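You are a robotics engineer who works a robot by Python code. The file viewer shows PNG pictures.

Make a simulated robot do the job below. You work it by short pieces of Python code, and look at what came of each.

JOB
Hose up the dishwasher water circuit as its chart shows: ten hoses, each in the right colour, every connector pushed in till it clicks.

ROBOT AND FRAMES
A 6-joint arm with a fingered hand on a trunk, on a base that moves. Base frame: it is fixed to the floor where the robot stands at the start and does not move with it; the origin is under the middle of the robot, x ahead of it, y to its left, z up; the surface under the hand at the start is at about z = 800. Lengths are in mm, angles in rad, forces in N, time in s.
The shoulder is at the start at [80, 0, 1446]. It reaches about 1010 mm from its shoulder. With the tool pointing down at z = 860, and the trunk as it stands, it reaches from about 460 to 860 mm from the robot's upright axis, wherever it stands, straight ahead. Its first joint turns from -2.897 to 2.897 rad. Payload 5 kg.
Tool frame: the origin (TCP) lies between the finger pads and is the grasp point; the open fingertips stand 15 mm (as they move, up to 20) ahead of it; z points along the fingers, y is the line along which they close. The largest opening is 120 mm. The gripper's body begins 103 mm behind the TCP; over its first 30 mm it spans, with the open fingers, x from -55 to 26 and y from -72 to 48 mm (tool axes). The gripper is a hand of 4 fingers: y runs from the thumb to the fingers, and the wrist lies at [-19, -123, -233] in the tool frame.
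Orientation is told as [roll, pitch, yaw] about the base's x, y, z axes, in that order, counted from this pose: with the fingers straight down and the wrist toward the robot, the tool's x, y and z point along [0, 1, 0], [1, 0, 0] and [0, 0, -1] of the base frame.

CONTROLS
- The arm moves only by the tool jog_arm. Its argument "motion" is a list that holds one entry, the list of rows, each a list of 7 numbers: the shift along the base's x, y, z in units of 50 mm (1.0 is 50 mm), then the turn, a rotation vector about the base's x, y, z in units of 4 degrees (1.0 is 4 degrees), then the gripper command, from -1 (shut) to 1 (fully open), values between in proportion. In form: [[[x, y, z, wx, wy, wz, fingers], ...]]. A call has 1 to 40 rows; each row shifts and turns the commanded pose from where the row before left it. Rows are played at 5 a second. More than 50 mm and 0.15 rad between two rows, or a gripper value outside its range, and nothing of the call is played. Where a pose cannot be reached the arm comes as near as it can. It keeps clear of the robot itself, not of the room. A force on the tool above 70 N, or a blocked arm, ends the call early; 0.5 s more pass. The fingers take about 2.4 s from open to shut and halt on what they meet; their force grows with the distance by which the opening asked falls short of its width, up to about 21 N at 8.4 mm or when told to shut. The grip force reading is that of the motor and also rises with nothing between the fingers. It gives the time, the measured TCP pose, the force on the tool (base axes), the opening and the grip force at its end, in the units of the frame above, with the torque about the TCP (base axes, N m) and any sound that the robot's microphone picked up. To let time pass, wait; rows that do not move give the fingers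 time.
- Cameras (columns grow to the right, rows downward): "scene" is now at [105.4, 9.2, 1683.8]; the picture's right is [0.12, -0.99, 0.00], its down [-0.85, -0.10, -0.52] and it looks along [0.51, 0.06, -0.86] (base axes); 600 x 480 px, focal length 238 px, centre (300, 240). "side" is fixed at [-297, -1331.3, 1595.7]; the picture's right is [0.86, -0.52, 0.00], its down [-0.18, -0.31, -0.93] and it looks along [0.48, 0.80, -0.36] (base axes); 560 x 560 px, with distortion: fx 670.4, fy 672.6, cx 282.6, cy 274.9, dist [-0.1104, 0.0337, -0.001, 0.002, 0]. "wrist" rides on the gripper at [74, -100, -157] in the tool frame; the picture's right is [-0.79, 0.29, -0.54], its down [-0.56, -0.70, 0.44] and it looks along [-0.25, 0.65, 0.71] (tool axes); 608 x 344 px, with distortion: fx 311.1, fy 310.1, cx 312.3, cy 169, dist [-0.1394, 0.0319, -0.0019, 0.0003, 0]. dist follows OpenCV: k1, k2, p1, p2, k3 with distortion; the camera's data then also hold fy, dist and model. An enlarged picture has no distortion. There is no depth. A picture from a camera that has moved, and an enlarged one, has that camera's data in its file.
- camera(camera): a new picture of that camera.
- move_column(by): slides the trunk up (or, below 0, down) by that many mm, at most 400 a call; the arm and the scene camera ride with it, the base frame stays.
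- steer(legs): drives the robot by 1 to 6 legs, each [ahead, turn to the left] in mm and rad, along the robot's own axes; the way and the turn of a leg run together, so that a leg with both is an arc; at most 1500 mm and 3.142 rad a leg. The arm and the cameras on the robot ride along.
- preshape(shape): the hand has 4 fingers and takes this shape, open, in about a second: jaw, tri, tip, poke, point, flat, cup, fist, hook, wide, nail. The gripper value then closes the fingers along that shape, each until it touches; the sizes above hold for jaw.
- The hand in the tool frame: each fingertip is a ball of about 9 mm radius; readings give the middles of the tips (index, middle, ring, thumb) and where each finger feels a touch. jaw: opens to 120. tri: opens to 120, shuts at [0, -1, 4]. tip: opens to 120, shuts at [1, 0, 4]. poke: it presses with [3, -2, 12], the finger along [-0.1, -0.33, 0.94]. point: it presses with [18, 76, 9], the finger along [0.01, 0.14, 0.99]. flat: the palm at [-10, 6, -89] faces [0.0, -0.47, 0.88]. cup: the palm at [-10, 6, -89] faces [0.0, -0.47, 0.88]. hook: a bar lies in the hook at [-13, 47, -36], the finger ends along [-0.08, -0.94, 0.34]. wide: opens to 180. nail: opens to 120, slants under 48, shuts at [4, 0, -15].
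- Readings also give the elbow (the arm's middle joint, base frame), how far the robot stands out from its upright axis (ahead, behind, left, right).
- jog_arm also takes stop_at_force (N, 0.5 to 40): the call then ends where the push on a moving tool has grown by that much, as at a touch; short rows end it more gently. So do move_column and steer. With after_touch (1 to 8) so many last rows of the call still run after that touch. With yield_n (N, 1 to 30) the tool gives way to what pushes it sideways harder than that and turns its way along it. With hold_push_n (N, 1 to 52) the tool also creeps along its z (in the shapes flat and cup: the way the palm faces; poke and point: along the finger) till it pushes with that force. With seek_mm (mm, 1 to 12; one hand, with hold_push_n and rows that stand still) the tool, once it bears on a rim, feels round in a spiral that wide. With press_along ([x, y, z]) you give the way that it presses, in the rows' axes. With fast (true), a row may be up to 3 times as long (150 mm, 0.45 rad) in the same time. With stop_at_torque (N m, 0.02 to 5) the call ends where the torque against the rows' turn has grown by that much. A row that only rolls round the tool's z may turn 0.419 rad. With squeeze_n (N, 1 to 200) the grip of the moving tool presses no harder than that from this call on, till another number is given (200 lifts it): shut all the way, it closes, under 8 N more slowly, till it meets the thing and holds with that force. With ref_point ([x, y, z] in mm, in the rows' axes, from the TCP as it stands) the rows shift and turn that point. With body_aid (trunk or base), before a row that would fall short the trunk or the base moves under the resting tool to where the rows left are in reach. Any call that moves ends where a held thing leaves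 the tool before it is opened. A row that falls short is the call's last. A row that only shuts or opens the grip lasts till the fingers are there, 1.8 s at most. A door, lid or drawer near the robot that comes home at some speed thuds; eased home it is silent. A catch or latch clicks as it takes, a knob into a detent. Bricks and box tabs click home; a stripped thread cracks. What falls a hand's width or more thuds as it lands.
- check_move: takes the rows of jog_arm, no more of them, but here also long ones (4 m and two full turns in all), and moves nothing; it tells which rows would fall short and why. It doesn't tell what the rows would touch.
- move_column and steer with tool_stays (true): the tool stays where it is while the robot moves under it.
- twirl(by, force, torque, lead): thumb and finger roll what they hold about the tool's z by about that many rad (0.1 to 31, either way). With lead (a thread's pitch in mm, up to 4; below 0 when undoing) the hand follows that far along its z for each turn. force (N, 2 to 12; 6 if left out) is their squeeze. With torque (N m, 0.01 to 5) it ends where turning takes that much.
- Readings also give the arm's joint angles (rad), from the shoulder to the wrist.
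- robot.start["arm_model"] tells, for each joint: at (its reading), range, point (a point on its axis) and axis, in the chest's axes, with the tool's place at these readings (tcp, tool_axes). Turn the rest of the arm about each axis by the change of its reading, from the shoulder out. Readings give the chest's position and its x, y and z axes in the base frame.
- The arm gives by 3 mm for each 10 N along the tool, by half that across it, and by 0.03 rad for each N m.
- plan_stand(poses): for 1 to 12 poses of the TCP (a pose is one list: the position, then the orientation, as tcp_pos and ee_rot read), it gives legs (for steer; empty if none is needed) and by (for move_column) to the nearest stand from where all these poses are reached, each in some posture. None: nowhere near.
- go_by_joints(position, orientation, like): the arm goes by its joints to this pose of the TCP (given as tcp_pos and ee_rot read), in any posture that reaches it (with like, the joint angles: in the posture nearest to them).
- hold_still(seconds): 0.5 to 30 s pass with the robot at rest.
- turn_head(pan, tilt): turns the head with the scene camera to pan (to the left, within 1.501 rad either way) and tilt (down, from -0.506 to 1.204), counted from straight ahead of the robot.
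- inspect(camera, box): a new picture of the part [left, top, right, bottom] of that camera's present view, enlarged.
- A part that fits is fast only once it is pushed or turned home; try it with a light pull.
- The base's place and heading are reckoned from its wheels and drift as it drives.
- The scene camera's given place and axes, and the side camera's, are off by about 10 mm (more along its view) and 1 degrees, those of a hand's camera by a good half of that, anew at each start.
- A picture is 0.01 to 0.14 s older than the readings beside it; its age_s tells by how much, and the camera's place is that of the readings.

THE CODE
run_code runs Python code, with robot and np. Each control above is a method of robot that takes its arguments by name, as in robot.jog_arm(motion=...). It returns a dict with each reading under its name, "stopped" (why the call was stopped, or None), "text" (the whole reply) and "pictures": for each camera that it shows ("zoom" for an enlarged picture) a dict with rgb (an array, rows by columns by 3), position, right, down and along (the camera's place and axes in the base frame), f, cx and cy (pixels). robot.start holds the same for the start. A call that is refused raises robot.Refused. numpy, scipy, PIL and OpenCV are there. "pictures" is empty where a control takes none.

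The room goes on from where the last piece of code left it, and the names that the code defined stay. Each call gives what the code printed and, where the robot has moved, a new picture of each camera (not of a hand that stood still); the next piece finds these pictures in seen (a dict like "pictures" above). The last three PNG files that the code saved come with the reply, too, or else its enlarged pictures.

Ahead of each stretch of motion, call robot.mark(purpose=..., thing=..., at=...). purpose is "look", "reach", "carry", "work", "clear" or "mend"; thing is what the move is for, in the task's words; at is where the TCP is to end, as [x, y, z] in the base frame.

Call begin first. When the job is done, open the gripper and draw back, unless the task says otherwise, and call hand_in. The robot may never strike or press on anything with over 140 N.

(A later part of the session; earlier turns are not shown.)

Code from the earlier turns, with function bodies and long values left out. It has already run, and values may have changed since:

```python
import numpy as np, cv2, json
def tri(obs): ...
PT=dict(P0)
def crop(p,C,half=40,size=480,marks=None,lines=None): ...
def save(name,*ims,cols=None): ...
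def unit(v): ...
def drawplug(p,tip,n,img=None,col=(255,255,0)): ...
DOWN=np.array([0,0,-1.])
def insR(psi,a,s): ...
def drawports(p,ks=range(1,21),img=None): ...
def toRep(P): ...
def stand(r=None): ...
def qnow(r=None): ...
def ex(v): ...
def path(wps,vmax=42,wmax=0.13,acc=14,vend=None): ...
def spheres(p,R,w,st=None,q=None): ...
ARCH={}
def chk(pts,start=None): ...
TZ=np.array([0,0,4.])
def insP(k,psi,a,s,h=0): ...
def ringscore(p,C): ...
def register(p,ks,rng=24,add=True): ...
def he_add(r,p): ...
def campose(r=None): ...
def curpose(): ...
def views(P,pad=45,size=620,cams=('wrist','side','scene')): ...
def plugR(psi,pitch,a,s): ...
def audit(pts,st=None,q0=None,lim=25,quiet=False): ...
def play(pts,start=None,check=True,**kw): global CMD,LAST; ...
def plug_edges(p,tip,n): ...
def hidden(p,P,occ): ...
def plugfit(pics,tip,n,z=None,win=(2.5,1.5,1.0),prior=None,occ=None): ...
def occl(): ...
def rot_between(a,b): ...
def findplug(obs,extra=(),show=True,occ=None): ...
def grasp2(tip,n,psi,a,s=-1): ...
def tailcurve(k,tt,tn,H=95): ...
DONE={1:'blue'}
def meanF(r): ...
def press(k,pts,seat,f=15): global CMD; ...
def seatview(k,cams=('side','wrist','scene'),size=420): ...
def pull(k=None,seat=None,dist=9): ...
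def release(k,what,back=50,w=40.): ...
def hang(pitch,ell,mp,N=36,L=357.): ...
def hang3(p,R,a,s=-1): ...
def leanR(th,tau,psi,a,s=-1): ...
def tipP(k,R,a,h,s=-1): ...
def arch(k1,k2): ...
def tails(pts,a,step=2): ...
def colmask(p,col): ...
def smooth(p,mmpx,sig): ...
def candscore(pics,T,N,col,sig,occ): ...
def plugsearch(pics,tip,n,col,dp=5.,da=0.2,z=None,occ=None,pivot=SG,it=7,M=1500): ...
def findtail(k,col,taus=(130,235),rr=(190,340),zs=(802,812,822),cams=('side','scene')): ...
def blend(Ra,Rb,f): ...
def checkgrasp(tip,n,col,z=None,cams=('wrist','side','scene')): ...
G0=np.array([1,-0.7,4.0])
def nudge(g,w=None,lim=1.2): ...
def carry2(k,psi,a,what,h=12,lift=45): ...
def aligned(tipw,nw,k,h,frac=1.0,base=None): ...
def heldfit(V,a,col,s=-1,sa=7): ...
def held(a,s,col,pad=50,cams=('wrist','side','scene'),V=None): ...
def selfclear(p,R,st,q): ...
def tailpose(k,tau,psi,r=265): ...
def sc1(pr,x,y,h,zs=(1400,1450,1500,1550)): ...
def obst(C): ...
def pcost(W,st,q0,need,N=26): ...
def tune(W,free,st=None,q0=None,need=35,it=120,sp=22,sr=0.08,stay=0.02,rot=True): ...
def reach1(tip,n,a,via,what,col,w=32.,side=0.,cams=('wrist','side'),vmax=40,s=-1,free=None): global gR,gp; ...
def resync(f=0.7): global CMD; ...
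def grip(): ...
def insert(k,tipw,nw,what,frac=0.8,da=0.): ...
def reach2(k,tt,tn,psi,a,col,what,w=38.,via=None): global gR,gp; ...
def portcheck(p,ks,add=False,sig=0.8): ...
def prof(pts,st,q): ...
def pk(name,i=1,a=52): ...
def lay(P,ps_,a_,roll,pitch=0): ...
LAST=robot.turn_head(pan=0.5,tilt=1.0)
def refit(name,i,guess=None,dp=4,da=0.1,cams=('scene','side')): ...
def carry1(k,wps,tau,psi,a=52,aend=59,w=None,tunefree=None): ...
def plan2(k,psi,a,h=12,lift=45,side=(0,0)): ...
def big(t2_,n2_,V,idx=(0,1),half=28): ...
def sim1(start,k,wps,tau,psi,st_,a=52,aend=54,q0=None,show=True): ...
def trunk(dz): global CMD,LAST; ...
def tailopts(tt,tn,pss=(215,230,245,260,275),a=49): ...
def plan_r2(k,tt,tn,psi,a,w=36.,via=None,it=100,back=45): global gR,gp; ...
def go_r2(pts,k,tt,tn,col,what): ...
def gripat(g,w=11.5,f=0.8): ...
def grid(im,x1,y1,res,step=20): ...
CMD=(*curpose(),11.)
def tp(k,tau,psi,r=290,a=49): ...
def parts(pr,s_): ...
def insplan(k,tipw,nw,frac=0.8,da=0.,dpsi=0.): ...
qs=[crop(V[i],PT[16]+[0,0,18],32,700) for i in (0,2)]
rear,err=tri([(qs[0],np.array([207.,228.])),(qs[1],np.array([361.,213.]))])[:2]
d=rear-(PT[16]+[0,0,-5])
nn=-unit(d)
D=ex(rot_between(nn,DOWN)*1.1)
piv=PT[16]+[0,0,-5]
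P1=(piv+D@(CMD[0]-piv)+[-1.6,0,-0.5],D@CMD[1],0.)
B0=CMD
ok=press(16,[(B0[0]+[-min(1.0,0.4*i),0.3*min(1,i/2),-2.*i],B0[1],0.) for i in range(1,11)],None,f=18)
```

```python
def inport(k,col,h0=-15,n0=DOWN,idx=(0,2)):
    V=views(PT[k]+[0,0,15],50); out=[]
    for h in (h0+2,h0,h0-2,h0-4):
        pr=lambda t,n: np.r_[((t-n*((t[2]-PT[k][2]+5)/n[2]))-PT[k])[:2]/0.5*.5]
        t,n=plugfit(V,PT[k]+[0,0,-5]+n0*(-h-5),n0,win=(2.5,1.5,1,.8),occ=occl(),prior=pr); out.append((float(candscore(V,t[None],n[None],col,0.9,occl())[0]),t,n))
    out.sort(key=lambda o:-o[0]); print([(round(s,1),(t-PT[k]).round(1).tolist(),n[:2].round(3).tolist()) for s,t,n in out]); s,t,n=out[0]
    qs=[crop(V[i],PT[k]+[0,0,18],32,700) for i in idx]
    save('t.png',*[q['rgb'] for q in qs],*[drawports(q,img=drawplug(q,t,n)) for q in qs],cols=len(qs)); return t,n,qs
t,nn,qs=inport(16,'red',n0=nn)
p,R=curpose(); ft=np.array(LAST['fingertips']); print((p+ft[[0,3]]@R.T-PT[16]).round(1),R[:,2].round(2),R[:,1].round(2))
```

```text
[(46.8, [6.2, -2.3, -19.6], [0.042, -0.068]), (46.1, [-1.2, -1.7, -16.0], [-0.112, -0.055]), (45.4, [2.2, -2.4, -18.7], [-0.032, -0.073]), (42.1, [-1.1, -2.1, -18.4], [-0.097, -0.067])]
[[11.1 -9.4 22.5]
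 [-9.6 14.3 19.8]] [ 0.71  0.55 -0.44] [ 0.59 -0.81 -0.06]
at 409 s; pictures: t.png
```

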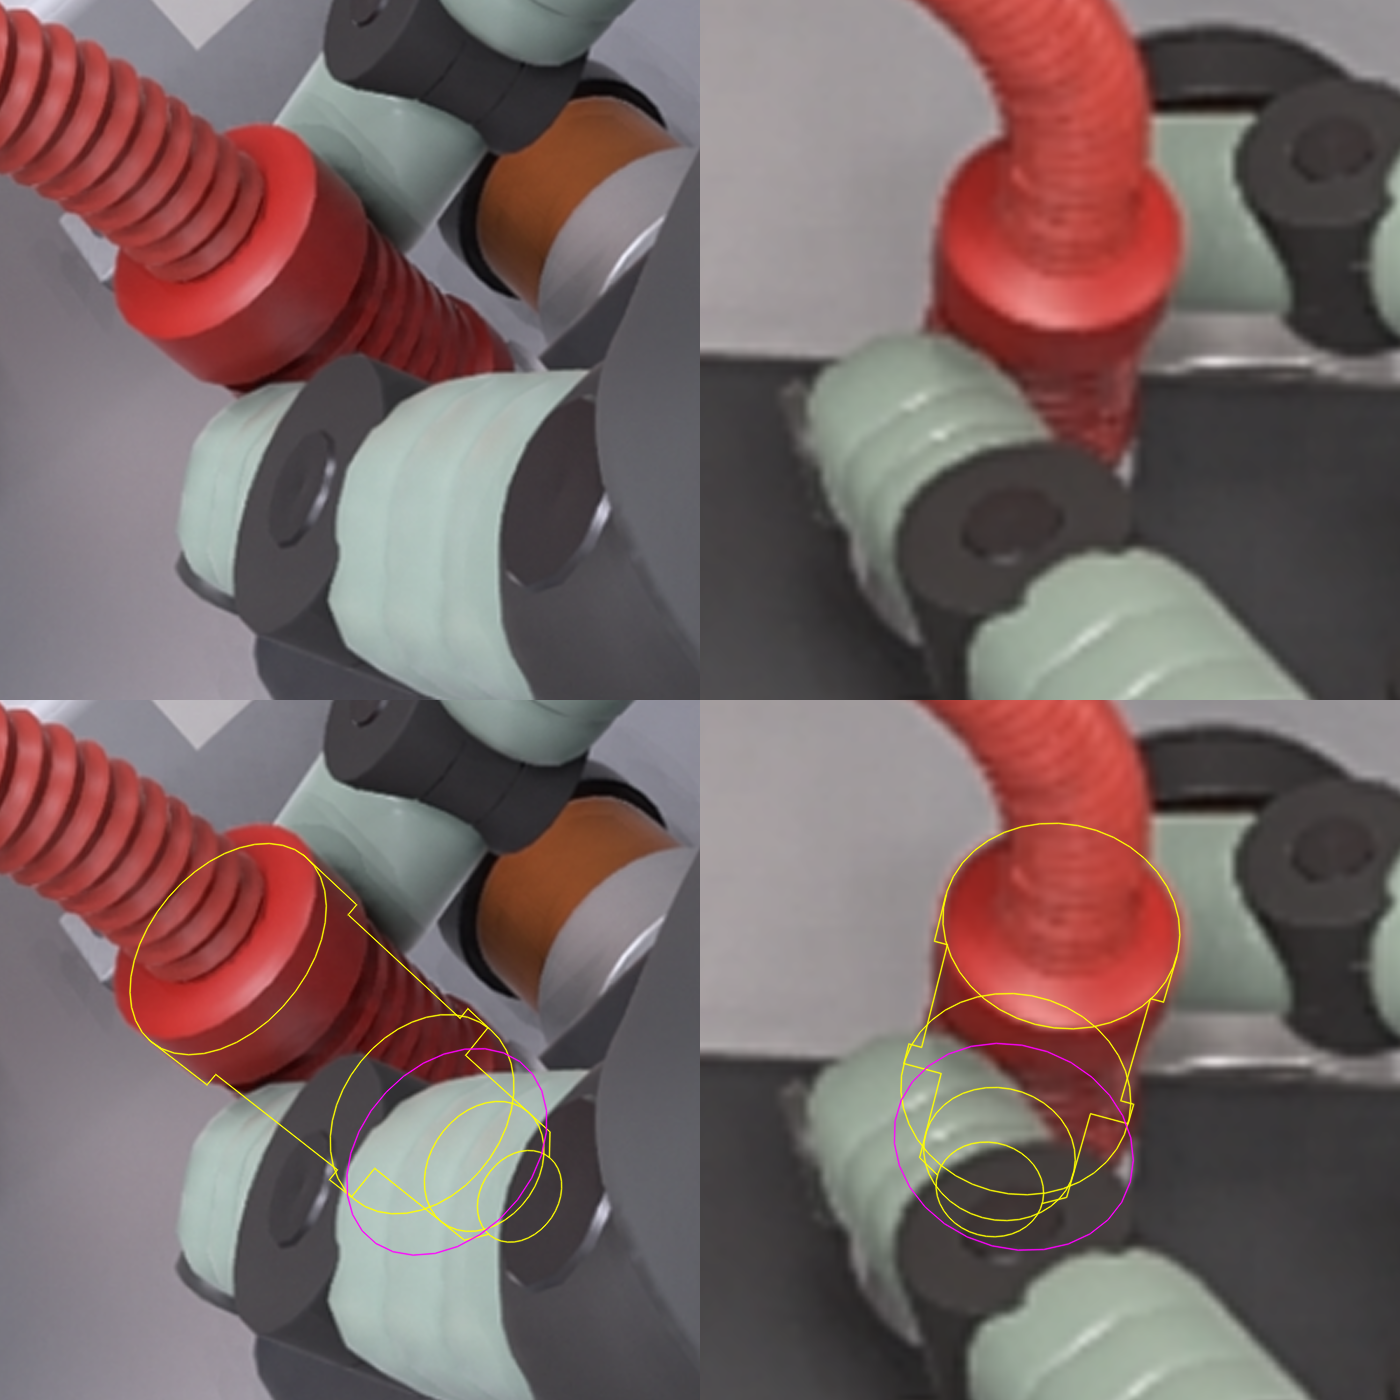

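```python
rear,err=tri([(qs[0],np.array([216.,232.])),(qs[1],np.array([361.,233.]))])[:2]; print('rear',(rear-PT[16]).round(1))
robot.mark(purpose='mend',thing='red hose connector in port 16',at=toRep(CMD[0]+[0,0,5]).round().tolist())
play([(CMD[0],CMD[1],28.)],check=False); resync()
V=views(PT[16]+[0,0,15],50); qs=[crop(V[i],PT[16]+[0,0,18],32,700) for i in (0,2)]
save('t.png',*[drawports(q) for q in qs])
```

```text
rear [ 1.6  1.8 37.2]
t 411.3 tcp [ 718.6 -109.8  880.5] F [0.6, 0.1, -0.8] M [-0.01, -0.04, 0.0] w 28.5 gf 0.0 stopped None
   mean force: [0.92, -0.41, 1.5]
   fingertips: [[0.9, 24.1, 5.0], [-12.4, -5.1, -57.8], [-33.0, -7.6, -66.5], [-0.1, -24.8, 4.4]]
   joints allow a turn about the tool's z of: [2.967, -1.222]
   err [ 0.7 -0.7 -0.2] [0.003 0.002 0.   ]
at 411 s; pictures: scene, wrist, side, t.png
```

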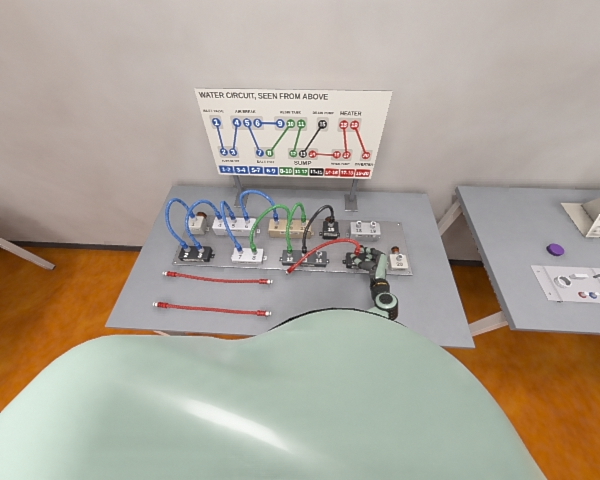

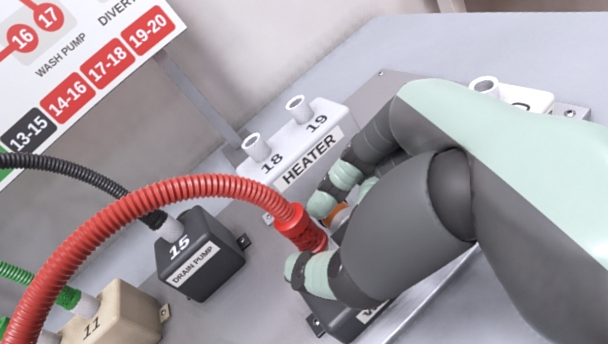

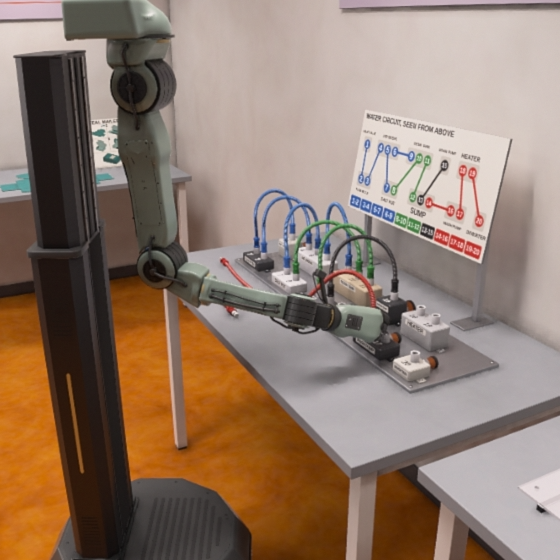

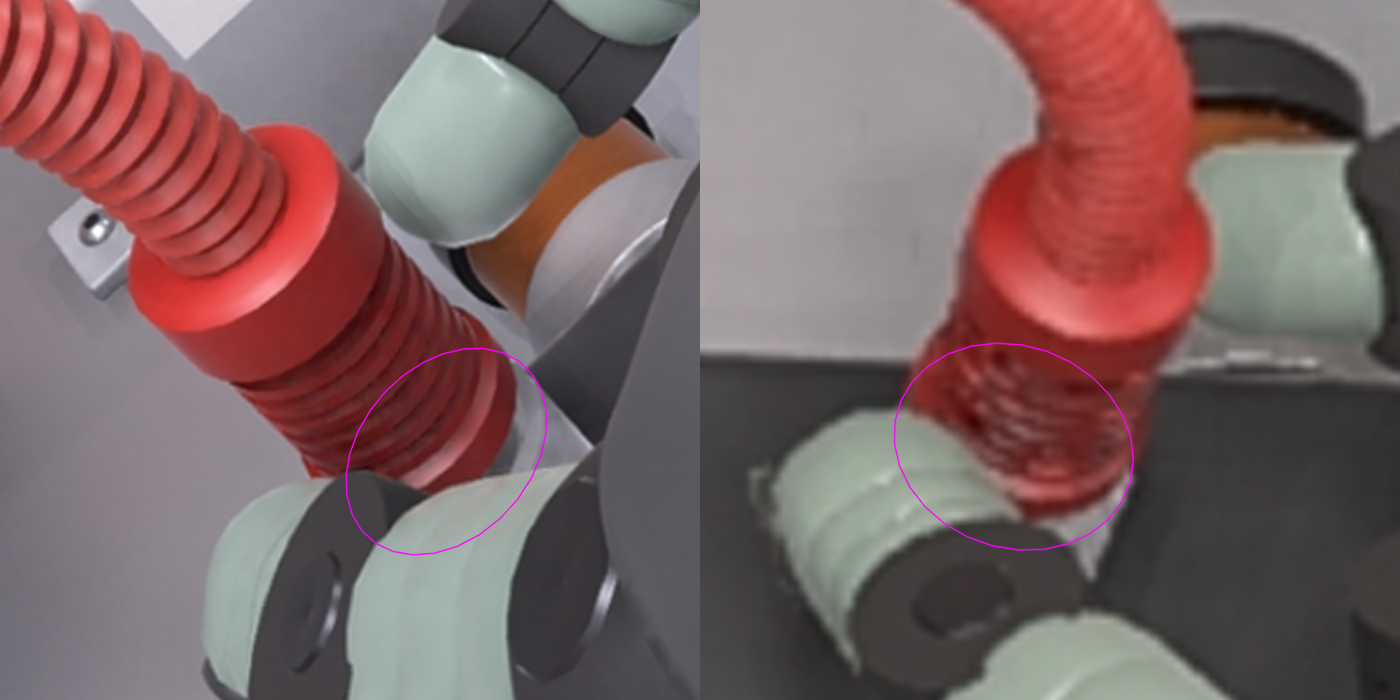

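```python
rear,err=tri([(qs[0],np.array([233.,229.])),(qs[1],np.array([391.,240.]))])[:2]; print('rear',(rear-PT[16]).round(1))
hd=rear[2]-53.4-PT[16][2]; gc=PT[16]+[0,0,hd+36.5]+(rear-PT[16])*[.5,.5,0]
Rg=insR(222,45,-1); pg=gc-Rg@G0
pts=path([CMD,(pg,Rg,28.)],vmax=6,wmax=.08,acc=6); audit(pts,lim=20)
play(pts+[pts[-1]]); resync()
SG=36.5; t_,n_,g=checkgrasp(PT[16]+[0,0,hd],DOWN,'red'); print((t_-PT[16]).round(1))
```

```text
rear [ 0.   0.  37.8]
rows 5 min margin 0.91 at 4 max dq 0.11 q end [ 0.18 -0.03  1.65  0.67 -0.87  0.17]
{'blk16': (16.2, 'curl', 0), 'ports': (4.7, 'curl', 0)}
t 412.9 tcp [ 723.3 -108.2  888.5] F [-1.0, -0.2, -0.8] M [-0.01, 0.02, 0.01] w 28.3 gf 0.0 stopped None
   fingertips: [[0.9, 24.1, 5.0], [-12.8, -4.3, -56.2], [-33.0, -7.6, -66.5], [-0.1, -24.8, 4.4]]
   joints allow a turn about the tool's z of: [2.967, -2.269]
   err [ 1.8 -1.1 -0.1] [-0.002 -0.001 -0.003]
moved [ 5.9 -2.8 -1.5] [ 0.08 -0.04  0.  ] grip point in tool [0.3 0.2 5.4]
[  5.9  -2.8 -17. ]
at 413 s; pictures: scene, wrist, side, t.png
```

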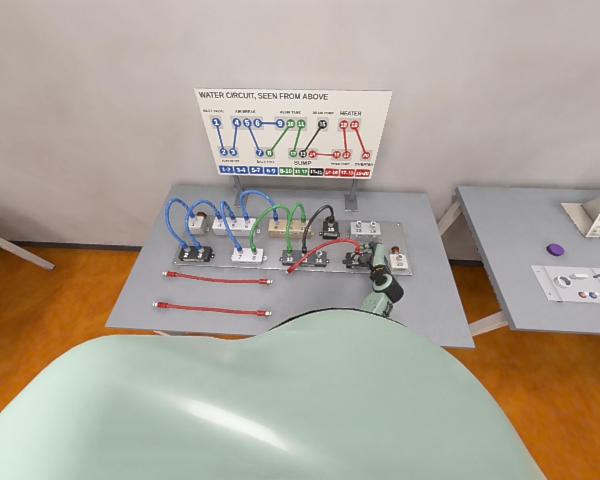

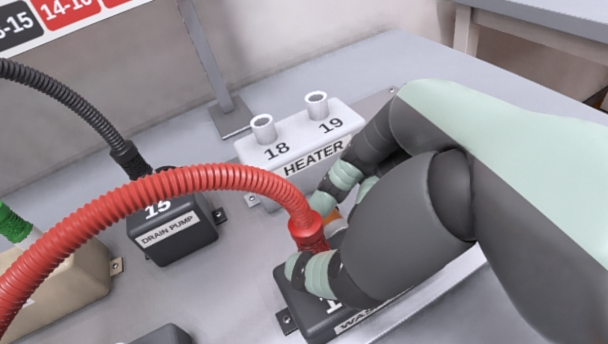

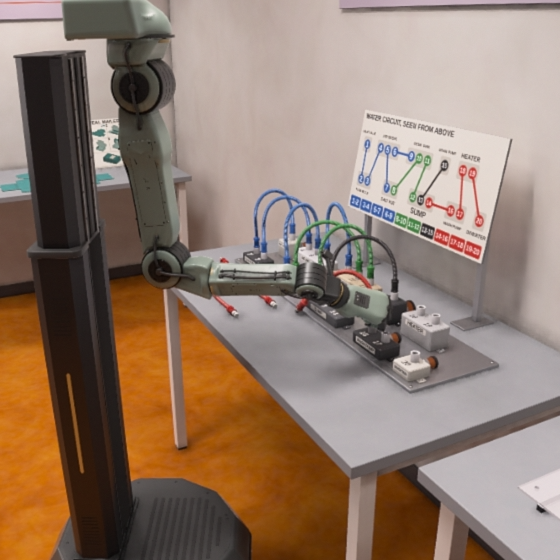

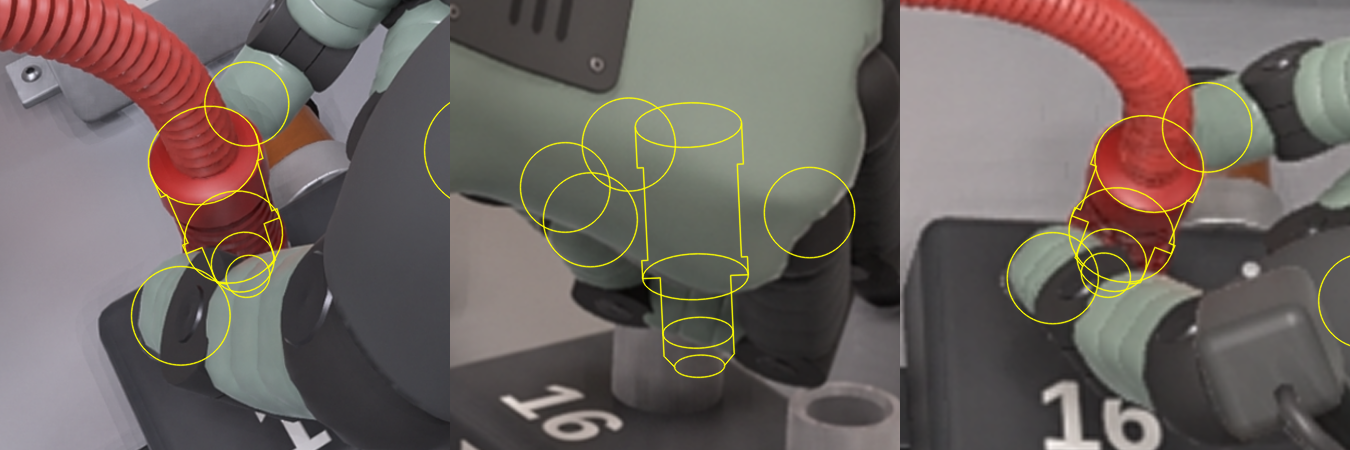

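```python
play([(pg,Rg,11.5)]*2,check=False)
robot.mark(purpose='work',thing='red hose connector into port 16',at=toRep(pg-[0,0,5]).round().tolist())
if LAST['grip_force']>5:
    B0=CMD
    ok=press(16,[(B0[0]+[0,0,-1.5*i],B0[1],0.) for i in range(1,13)],None,f=18); print(ok)
```

```text
t 413.7 tcp [ 721.4 -106.1  888.8] F [0.3, 1.3, 0.9] M [-0.03, 0.0, 0.0] w 18.4 gf 13.3 stopped None
   fingertips: [[1.1, 15.2, 5.4], [-12.8, -4.3, -56.2], [-33.0, -7.6, -66.5], [-0.1, -19.1, 2.8]]
   touch: [[0.9, 8.3, 3.9], -, -, [1.8, -11.5, 4.1]]
   joints allow a turn about the tool's z of: [2.967, -2.269]
   err [ 0.7  0.6 -0.5] [ 0.001 -0.001 -0.002]
t 416.8 tcp [ 720.7 -107.7  881.3] F [-0.9, 2.6, 2.4] M [0.02, 0.07, 0.04] w 16.4 gf 21.0 stopped stopped in row 12: the force on the tool changed by as much as was asked; the commanded pose now lies on the row's line, as far along as the tool got
   fingertips: [[4.7, 13.4, 3.8], [-11.3, -1.8, -69.7], [-32.3, -4.9, -78.0], [1.9, -18.2, 2.2]]
   touch: [[3.6, 9.5, 3.7], -, -, [2.0, -11.5, 3.0]]
   joints allow a turn about the tool's z of: [3.316, -2.094]
   heard: snap
   stopped in row 12: the force on the tool changed by as much as was asked; the commanded pose now lies on the row's line, as far along as the tool got
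t 418.3 tcp [ 722.6 -107.8  884.2] F [-1.9, 1.6, -3.6] M [-0.01, 0.06, 0.0] w 16.3 gf 21.4 stopped None
   fingertips: [[2.8, 13.7, 3.7], [-11.3, -1.8, -69.7], [-32.3, -4.9, -78.0], [0.1, -17.4, 2.5]]
   touch: [[2.0, 9.1, 3.9], -, -, [-0.7, -10.6, 2.7]]
   joints allow a turn about the tool's z of: [2.967, -2.269]
   err [ 1.4  1.3 -6.5] [0.002 0.011 0.001]
pull holds rise 2.5
True
at 418 s; pictures: scene, wrist, side
```

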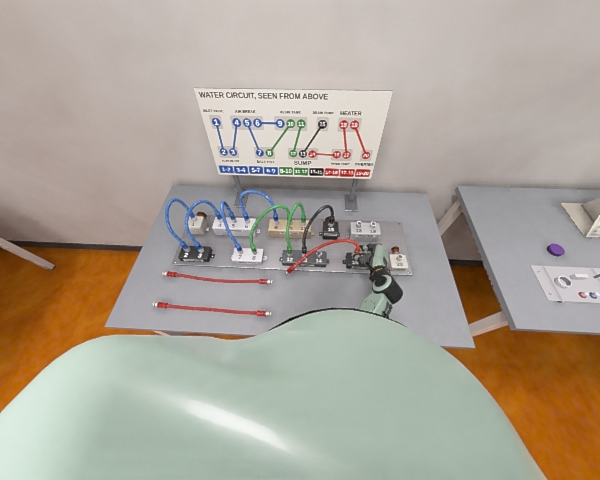

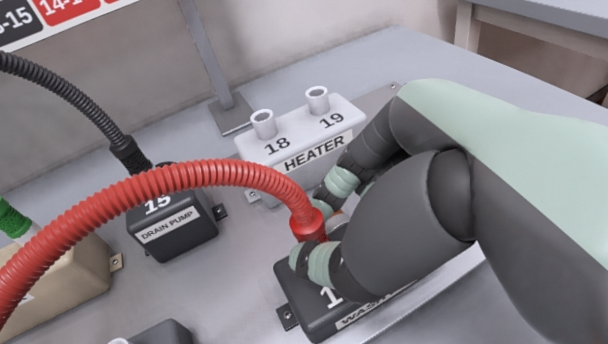

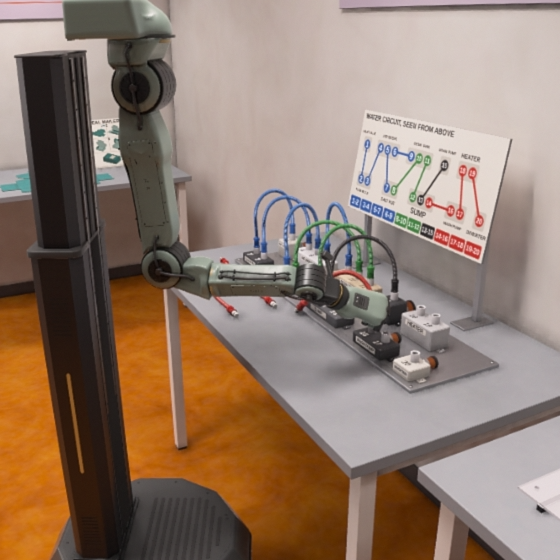

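```python
DONE[16]='red'; release(16,'red hose'); resync()
tt,tn,V,ims=findtail(16,'red',taus=(95,120),rr=(250,340)); save('t.png',*ims)
st=stand(); SG=37; A2_=49; tailopts(tt,tn,(150,160,170,180,190,205))
print([(ps_,parts(grasp2(tt,tn,ps_,49),st)) for ps_ in (150,160,170,180,190,205)])
```

```text
t 420.0 tcp [ 722.3 -109.   889.4] F [0.3, 0.4, 0.3] M [-0.01, -0.02, 0.0] w 40.9 gf 0.1 stopped None
   mean force: [-0.46, 0.77, -2.31]
   fingertips: [[-0.3, 29.0, 5.2], [-11.0, -3.9, -56.5], [-33.0, -8.5, -66.0], [0.6, -30.2, 2.6]]
   joints allow a turn about the tool's z of: [2.967, -2.269]
   err [ 0.9 -1.1 -2.3] [ 0.001  0.009 -0.   ]
scores [71, 42, 38] tip [675.1 184.6 803.4] az 104 pitch 51 tau 99 r 294
150 0.27 {'table': (11, 'index'), 'board': (15, 'index'), 'blk12': (-2, 'thumb'), 'ports': (31, 'thumb')}
160 0.44 {'table': (9, 'index'), 'board': (10, 'index'), 'blk12': (3, 'thumb')}
170 0.53 {'table': (7, 'index'), 'board': (6, 'index'), 'blk12': (7, 'thumb')}
180 0.3 {'table': (6, 'index'), 'board': (2, 'index'), 'blk12': (12, 'index')}
190 0.1 {'table': (3, 'curl'), 'board': (-1, 'index'), 'blk12': (7, 'index')}
205 -0.09 {'table': (-7, 'curl'), 'board': (-1, 'index'), 'blk12': (1, 'index')}
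[(150, (0.27, 79, -1.73)), (160, (0.44, 79, -1.57)), (170, (0.56, 73, -1.38)), (180, (0.71, 50, -1.17)), (190, (0.74, 29, -0.96)), (205, (0.81, 11, -0.72))]
at 420 s; pictures: scene, wrist, side, t.png
```

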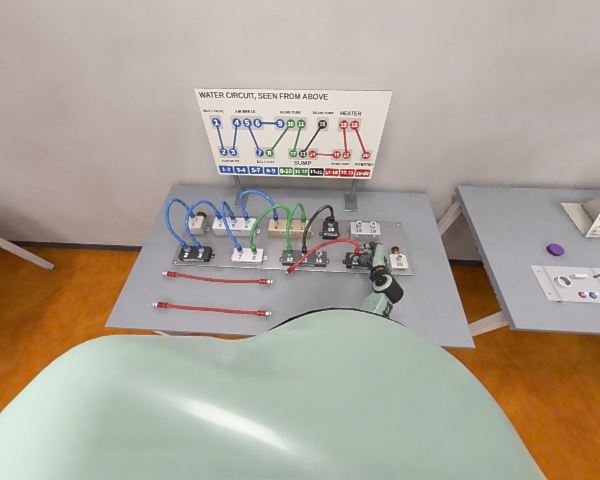

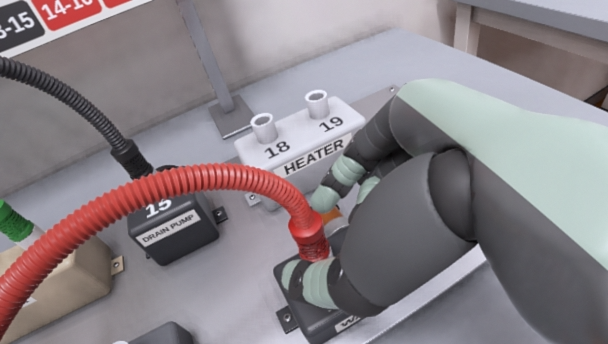

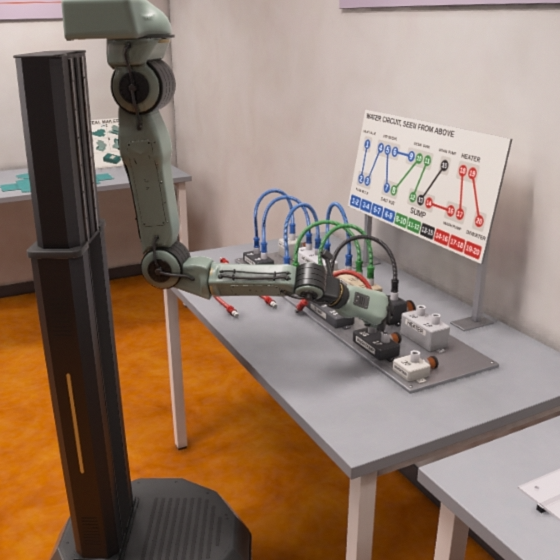

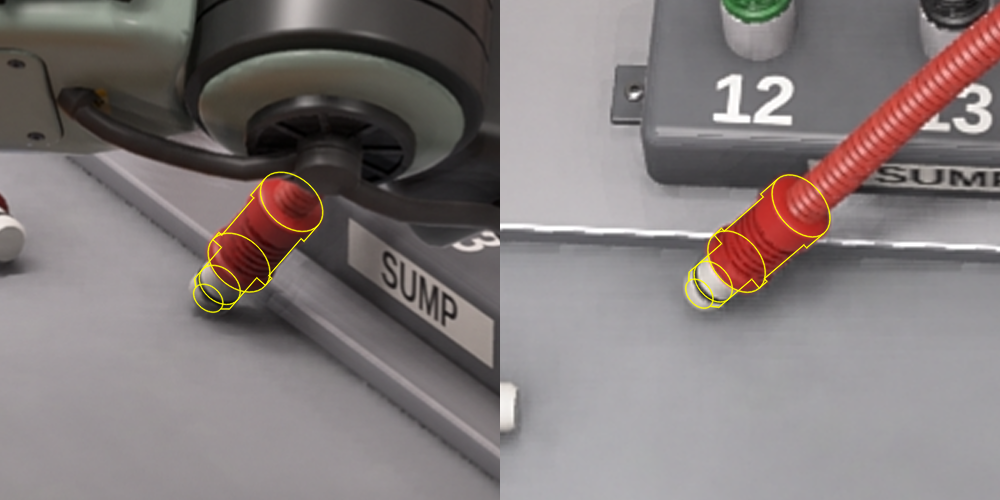

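```python
for a_ in (43,46,49): tailopts(tt,tn,(163,168,173),a=a_)
A2_=46
gp,gR=grasp2(tt,tn,167,A2_); gp=gp+gR@(TZ-G0); ARCH['cur']=tailcurve(16,tt,tn)
c,R,_=CMD; w1=(c-R[:,2]*38+[0,0,10],R,40.); pre=(gp-gR[:,2]*42,gR,33.)
bestp=None
for trial,(m1,m2) in enumerate((((np.array([665,-110,935.]),insR(208,22,-1)),(np.array([625,20,915.]),insR(180,18,-1))),((np.array([660,-90,950.]),insR(200,10,-1)),(np.array([630,50,930.]),insR(172,12,-1))))):
    W=[CMD,w1,(m1[0],m1[1],38.),(m2[0],m2[1],35.),pre,(gp,gR,33.)]
    W=tune(W,[2,3],need=30,it=260); cst=pcost(W,stand(),qnow(),30)
    if bestp is None or cst<bestp[0]: bestp=(cst,W)
W=bestp[1]; pts=path(W,vmax=34,vend=3.); audit(pts,lim=60); print([np.round(x[0]).tolist() for x in W])
print('hose gap',[int((obst(C)['cur']-r).min()) for C,r,_ in (spheres(*x) for x in pts)])
print([ (float(x[0]),x[1],x[2][4]) for x in prof(pts,stand(),qnow())[::2]]); chk(pts)
```

```text
163 0.43 {'table': (8, 'index'), 'board': (9, 'index'), 'blk12': (4, 'thumb')}
168 0.51 {'table': (8, 'index'), 'board': (7, 'index'), 'blk12': (7, 'thumb')}
173 0.57 {'table': (7, 'index'), 'board': (5, 'index'), 'blk12': (9, 'thumb')}
163 0.46 {'table': (8, 'index'), 'board': (9, 'index'), 'blk12': (4, 'thumb')}
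168 0.55 {'table': (8, 'index'), 'board': (7, 'index'), 'blk12': (7, 'thumb')}
173 0.51 {'table': (7, 'index'), 'board': (5, 'index'), 'blk12': (9, 'thumb')}
163 0.47 {'table': (8, 'index'), 'board': (9, 'index'), 'blk12': (4, 'thumb')}
168 0.53 {'table': (8, 'index'), 'board': (7, 'index'), 'blk12': (7, 'thumb')}
173 0.46 {'table': (7, 'index'), 'board': (5, 'index'), 'blk12': (9, 'thumb')}
tune 16 -> 16 [[-4.0, 0.0, -6.0], [3.0, -11.0, -7.0]]
tune 67 -> 17 [[4.0, 1.0, 21.0], [-11.0, -5.0, 1.0]]
rows 22 min margin 0.22 at 11 max dq 0.22 q end [-0.78 -0.08  1.79 -0.28 -1.47  2.42]
{'table': (7.9, 'index', 21), 'board': (7.7, 'index', 21), 'blk12': (7.1, 'thumb', 21), 'blk16': (40.1, 'thumb', 0), 'ports': (22.3, 'thumb', 0), '11-12': (46.8, 'thumb', 21), 'cur': (10.2, 'thumb', 0)}
[[722.0, -109.0, 890.0], [702.0, -127.0, 926.0], [664.0, -89.0, 971.0], [619.0, 45.0, 931.0], [653.0, 147.0, 866.0], [678.0, 161.0, 834.0]]
hose gap [10, 14, 28, 31, 32, 34, 39, 51, 59, 61, 60, 55, 47, 41, 35, 30, 24, 18, 13, 12, 13, 13]
[(0.9, 80, -0.89), (0.73, 80, -1.04), (0.52, 80, -1.18), (0.41, 78, -1.39), (0.38, 59, -1.56), (0.27, 61, -1.74), (0.23, 68, -1.78), (0.34, 64, -1.67), (0.45, 66, -1.56), (0.5, 77, -1.51), (0.53, 80, -1.48)]
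every row is in reach
fingertips at the last pose, as now bent (base frame): [[666.0, 140.0, 813.0], [632.0, 151.0, 874.0], [611.0, 163.0, 875.0], [682.0, 185.0, 848.0]]
at 420 s; pictures: scene, wrist, side
```

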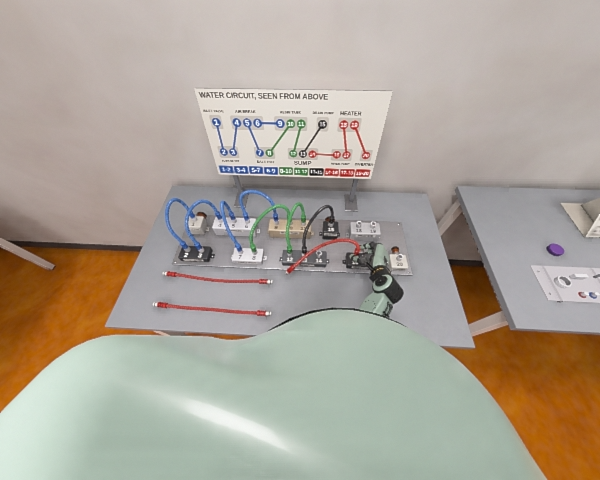

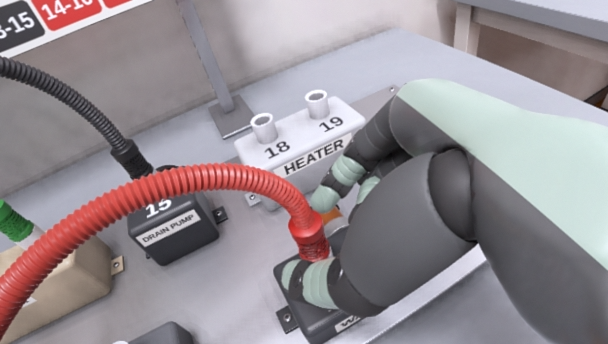

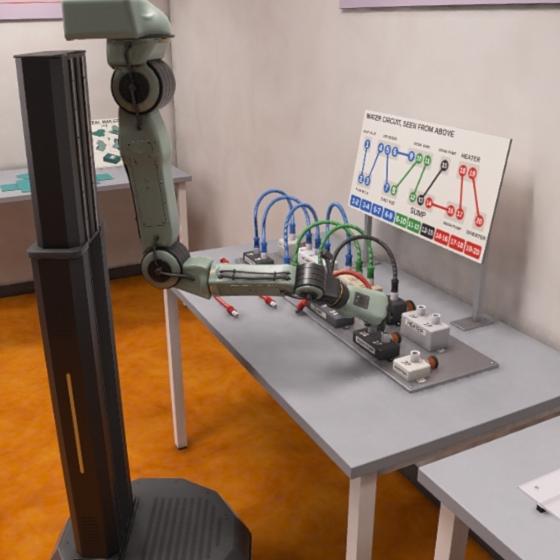

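```python
W[-2]=(W[-2][0],W[-2][1],31.); W[-1]=(W[-1][0],W[-1][1],31.); pts=path(W,vmax=34,vend=3.)
WG=11.5
t_,n_,g=go_r2(pts+[pts[-1]],16,tt,tn,'red','red hose')
```

```text
t 424.9 tcp [678.1 161.5 833.2] F [0.7, 0.2, 0.4] M [0.0, 0.02, -0.05] w 31.2 gf 0.0 stopped None
   fingertips: [[0.6, 24.7, 4.3], [-12.1, -4.2, -55.1], [-33.2, -7.7, -65.0], [0.0, -25.6, 4.3]]
   joints allow a turn about the tool's z of: [0.873, -1.222]
   err [ 0.8  0.6 -1.1] [-0.001 -0.001  0.003]
moved [ 0.9 -0.2  0.4] [ 0.02  0.   -0.  ] grip point in tool [ 1.6 -0.6  2.1]
at 425 s; pictures: scene, wrist, side, t.png
```

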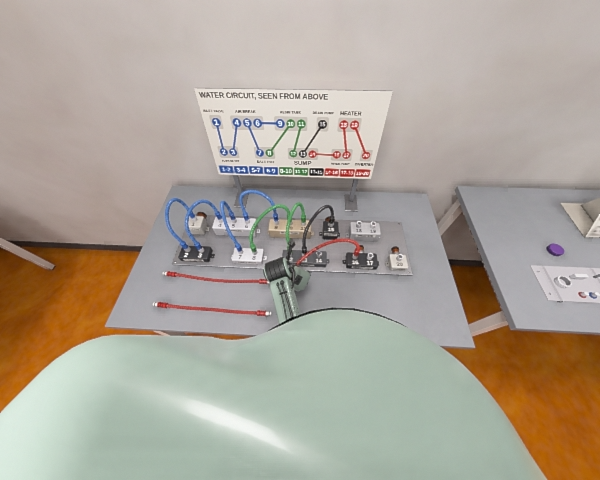

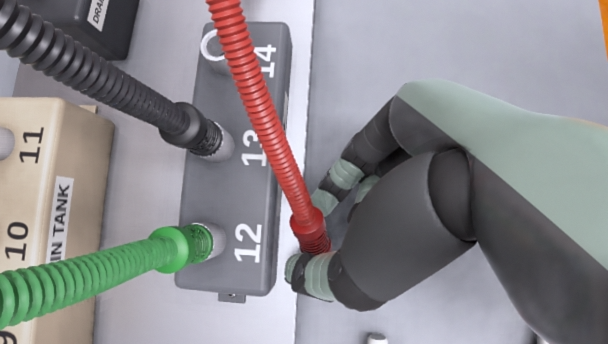

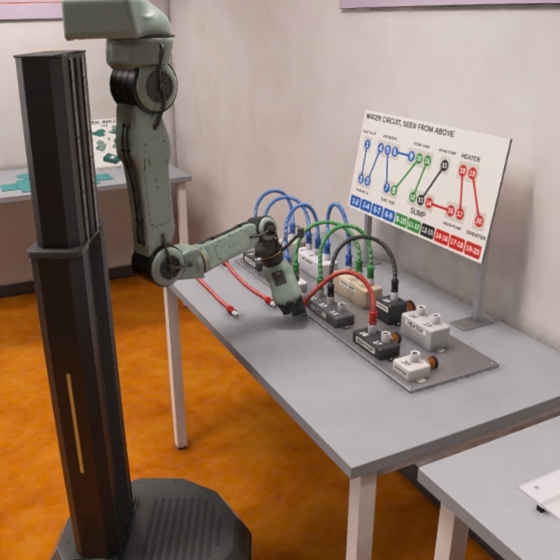

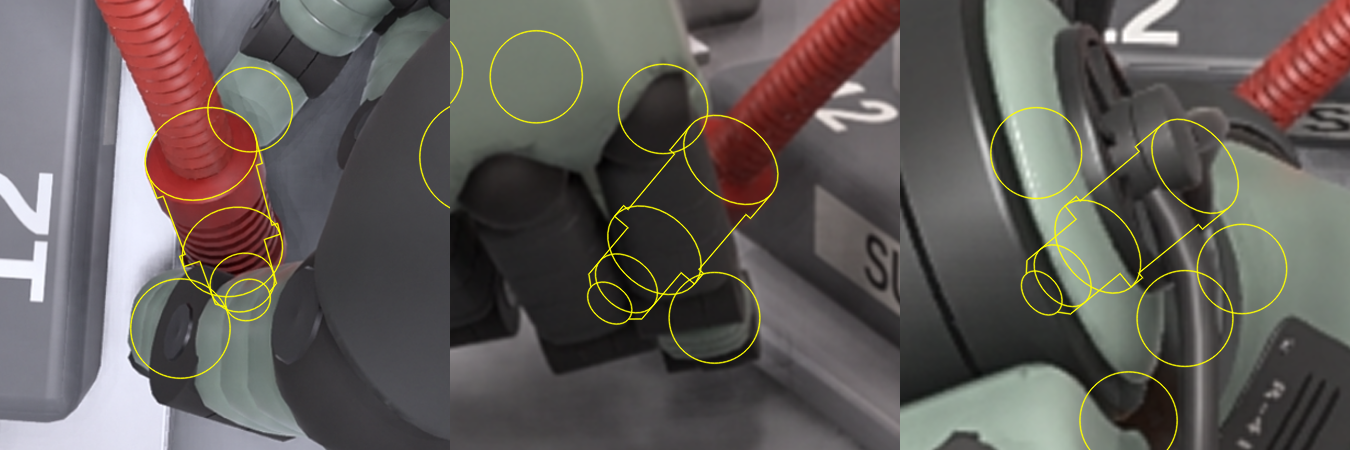

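```python
gripat(g,f=0.3)
WG=8.4 if LAST['grip_force']<7 else 11.5
ARCH.pop('cur',None); c=CMD[0]; R0=CMD[1]; hp,hR=insP(14,183,A2_,-1,h=32)
W=[CMD,(c+[-2,-14,45],blend(R0,hR,.25),WG),(np.array([692,75,920.]),blend(R0,hR,.7),WG),(hp+[-9,2,7],hR,WG),(hp,hR,WG)]
pts=path(W,vmax=20,wmax=.085,vend=4); audit(pts,lim=60); print([ (float(x[0]),x[1],x[2][4]) for x in prof(pts,stand(),qnow())[::2]]); chk(pts)
```

```text
t 426.4 tcp [678.2 162.5 833.6] F [0.2, -0.5, -0.5] M [-0.05, -0.01, 0.04] w 14.4 gf 9.0 stopped None
   fingertips: [[2.6, 15.4, 5.5], [-11.9, -4.8, -62.6], [-33.3, -7.7, -72.4], [-0.2, -17.7, 3.0]]
   touch: [[1.0, 9.4, 3.9], -, -, [0.2, -11.1, 3.1]]
   joints allow a turn about the tool's z of: [0.873, -1.222]
   err [0.4 0.5 0.1] [-0.     0.001  0.003]
shear [ 2.8 33.1  2.5]
rows 13 min margin 0.49 at 2 max dq 0.07 q end [-0.7  -0.14  1.84 -0.83 -1.13  2.11]
{'table': (20.8, 'index', 0), 'board': (16.6, 'index', 0), 'blk12': (9.8, 'thumb', 0), 'ports': (40.0, 'thumb', 12), '11-12': (45.3, 'thumb', 1), '13-15': (22.3, 'thumb', 12)}
[(0.52, 80, -1.49), (0.49, 76, -1.52), (0.53, 68, -1.48), (0.59, 59, -1.38), (0.63, 55, -1.25), (0.69, 61, -1.15), (0.73, 67, -1.13)]
every row is in reach
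fingertips at the last pose, as now bent (base frame): [[730.0, 29.0, 915.0], [670.0, 45.0, 953.0], [649.0, 48.0, 944.0], [725.0, 61.0, 915.0]]
at 426 s; pictures: scene, wrist, side
```

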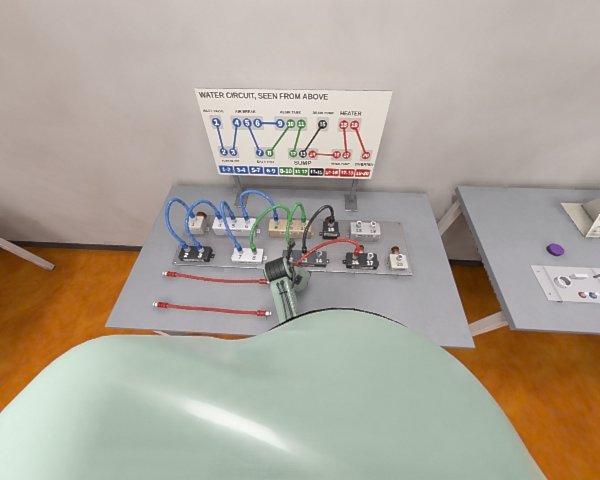

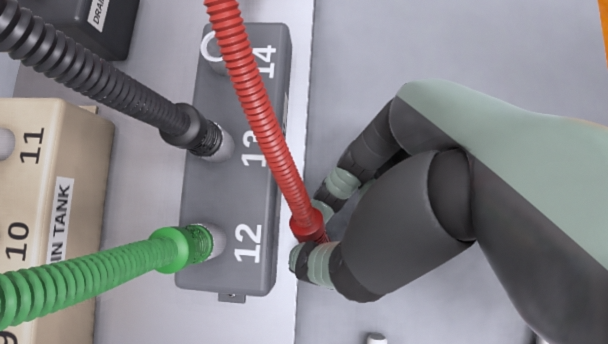

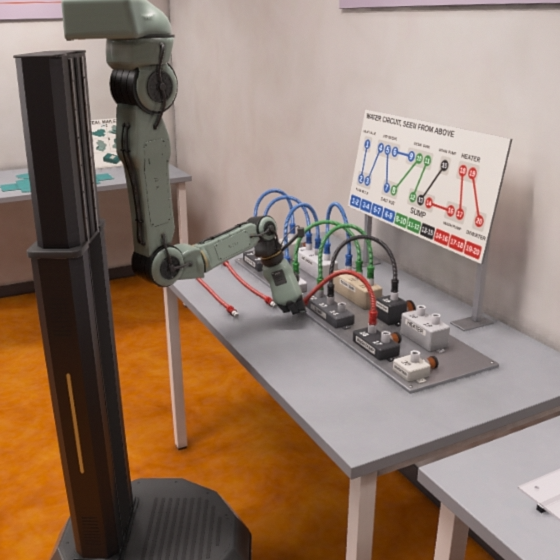

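```python
robot.mark(purpose='carry',thing='red hose connector to port 14',at=toRep(hp).round().tolist())
play(pts+[pts[-1]]); resync()
t2_,n2_,V,ims=held(A2_,-1,'red'); print((t2_-PT[14]).round(1)); big(t2_,n2_,V,idx=(0,1,2))
```

```text
t 429.5 tcp [731.4  45.  917.8] F [1.1, 0.8, 0.3] M [0.02, 0.02, 0.03] w 13.9 gf 6.3 stopped None
   fingertips: [[2.6, 15.4, 5.5], [-10.7, -3.2, -69.0], [-32.4, -5.3, -78.4], [1.5, -18.7, 3.1]]
   touch: [[0.7, 8.7, 4.6], -, -, [0.3, -10.3, 2.7]]
   joints allow a turn about the tool's z of: [1.571, -1.047]
   err [-1.2  0.6  0.1] [ 0.001 -0.     0.001]
cands [(np.float64(52.7), [0.0, 0.0, 0.0]), (np.float64(52.4), [0.1, 0.0, -0.0]), (np.float64(51.9), [0.5, 0.5, -0.2]), (np.float64(38.5), [-4.5, 1.9, 0.3])]
plug in tool [-25.2   0.4  28.6] [-0.721  0.01   0.693] a=46.1 grip pt [1.5 0.  3. ] world [734.   44.9 879.8] [-0.001 -0.01  -1.   ]
[-1.   0.3 13.9]
at 430 s; pictures: scene, wrist, side, t.png
```

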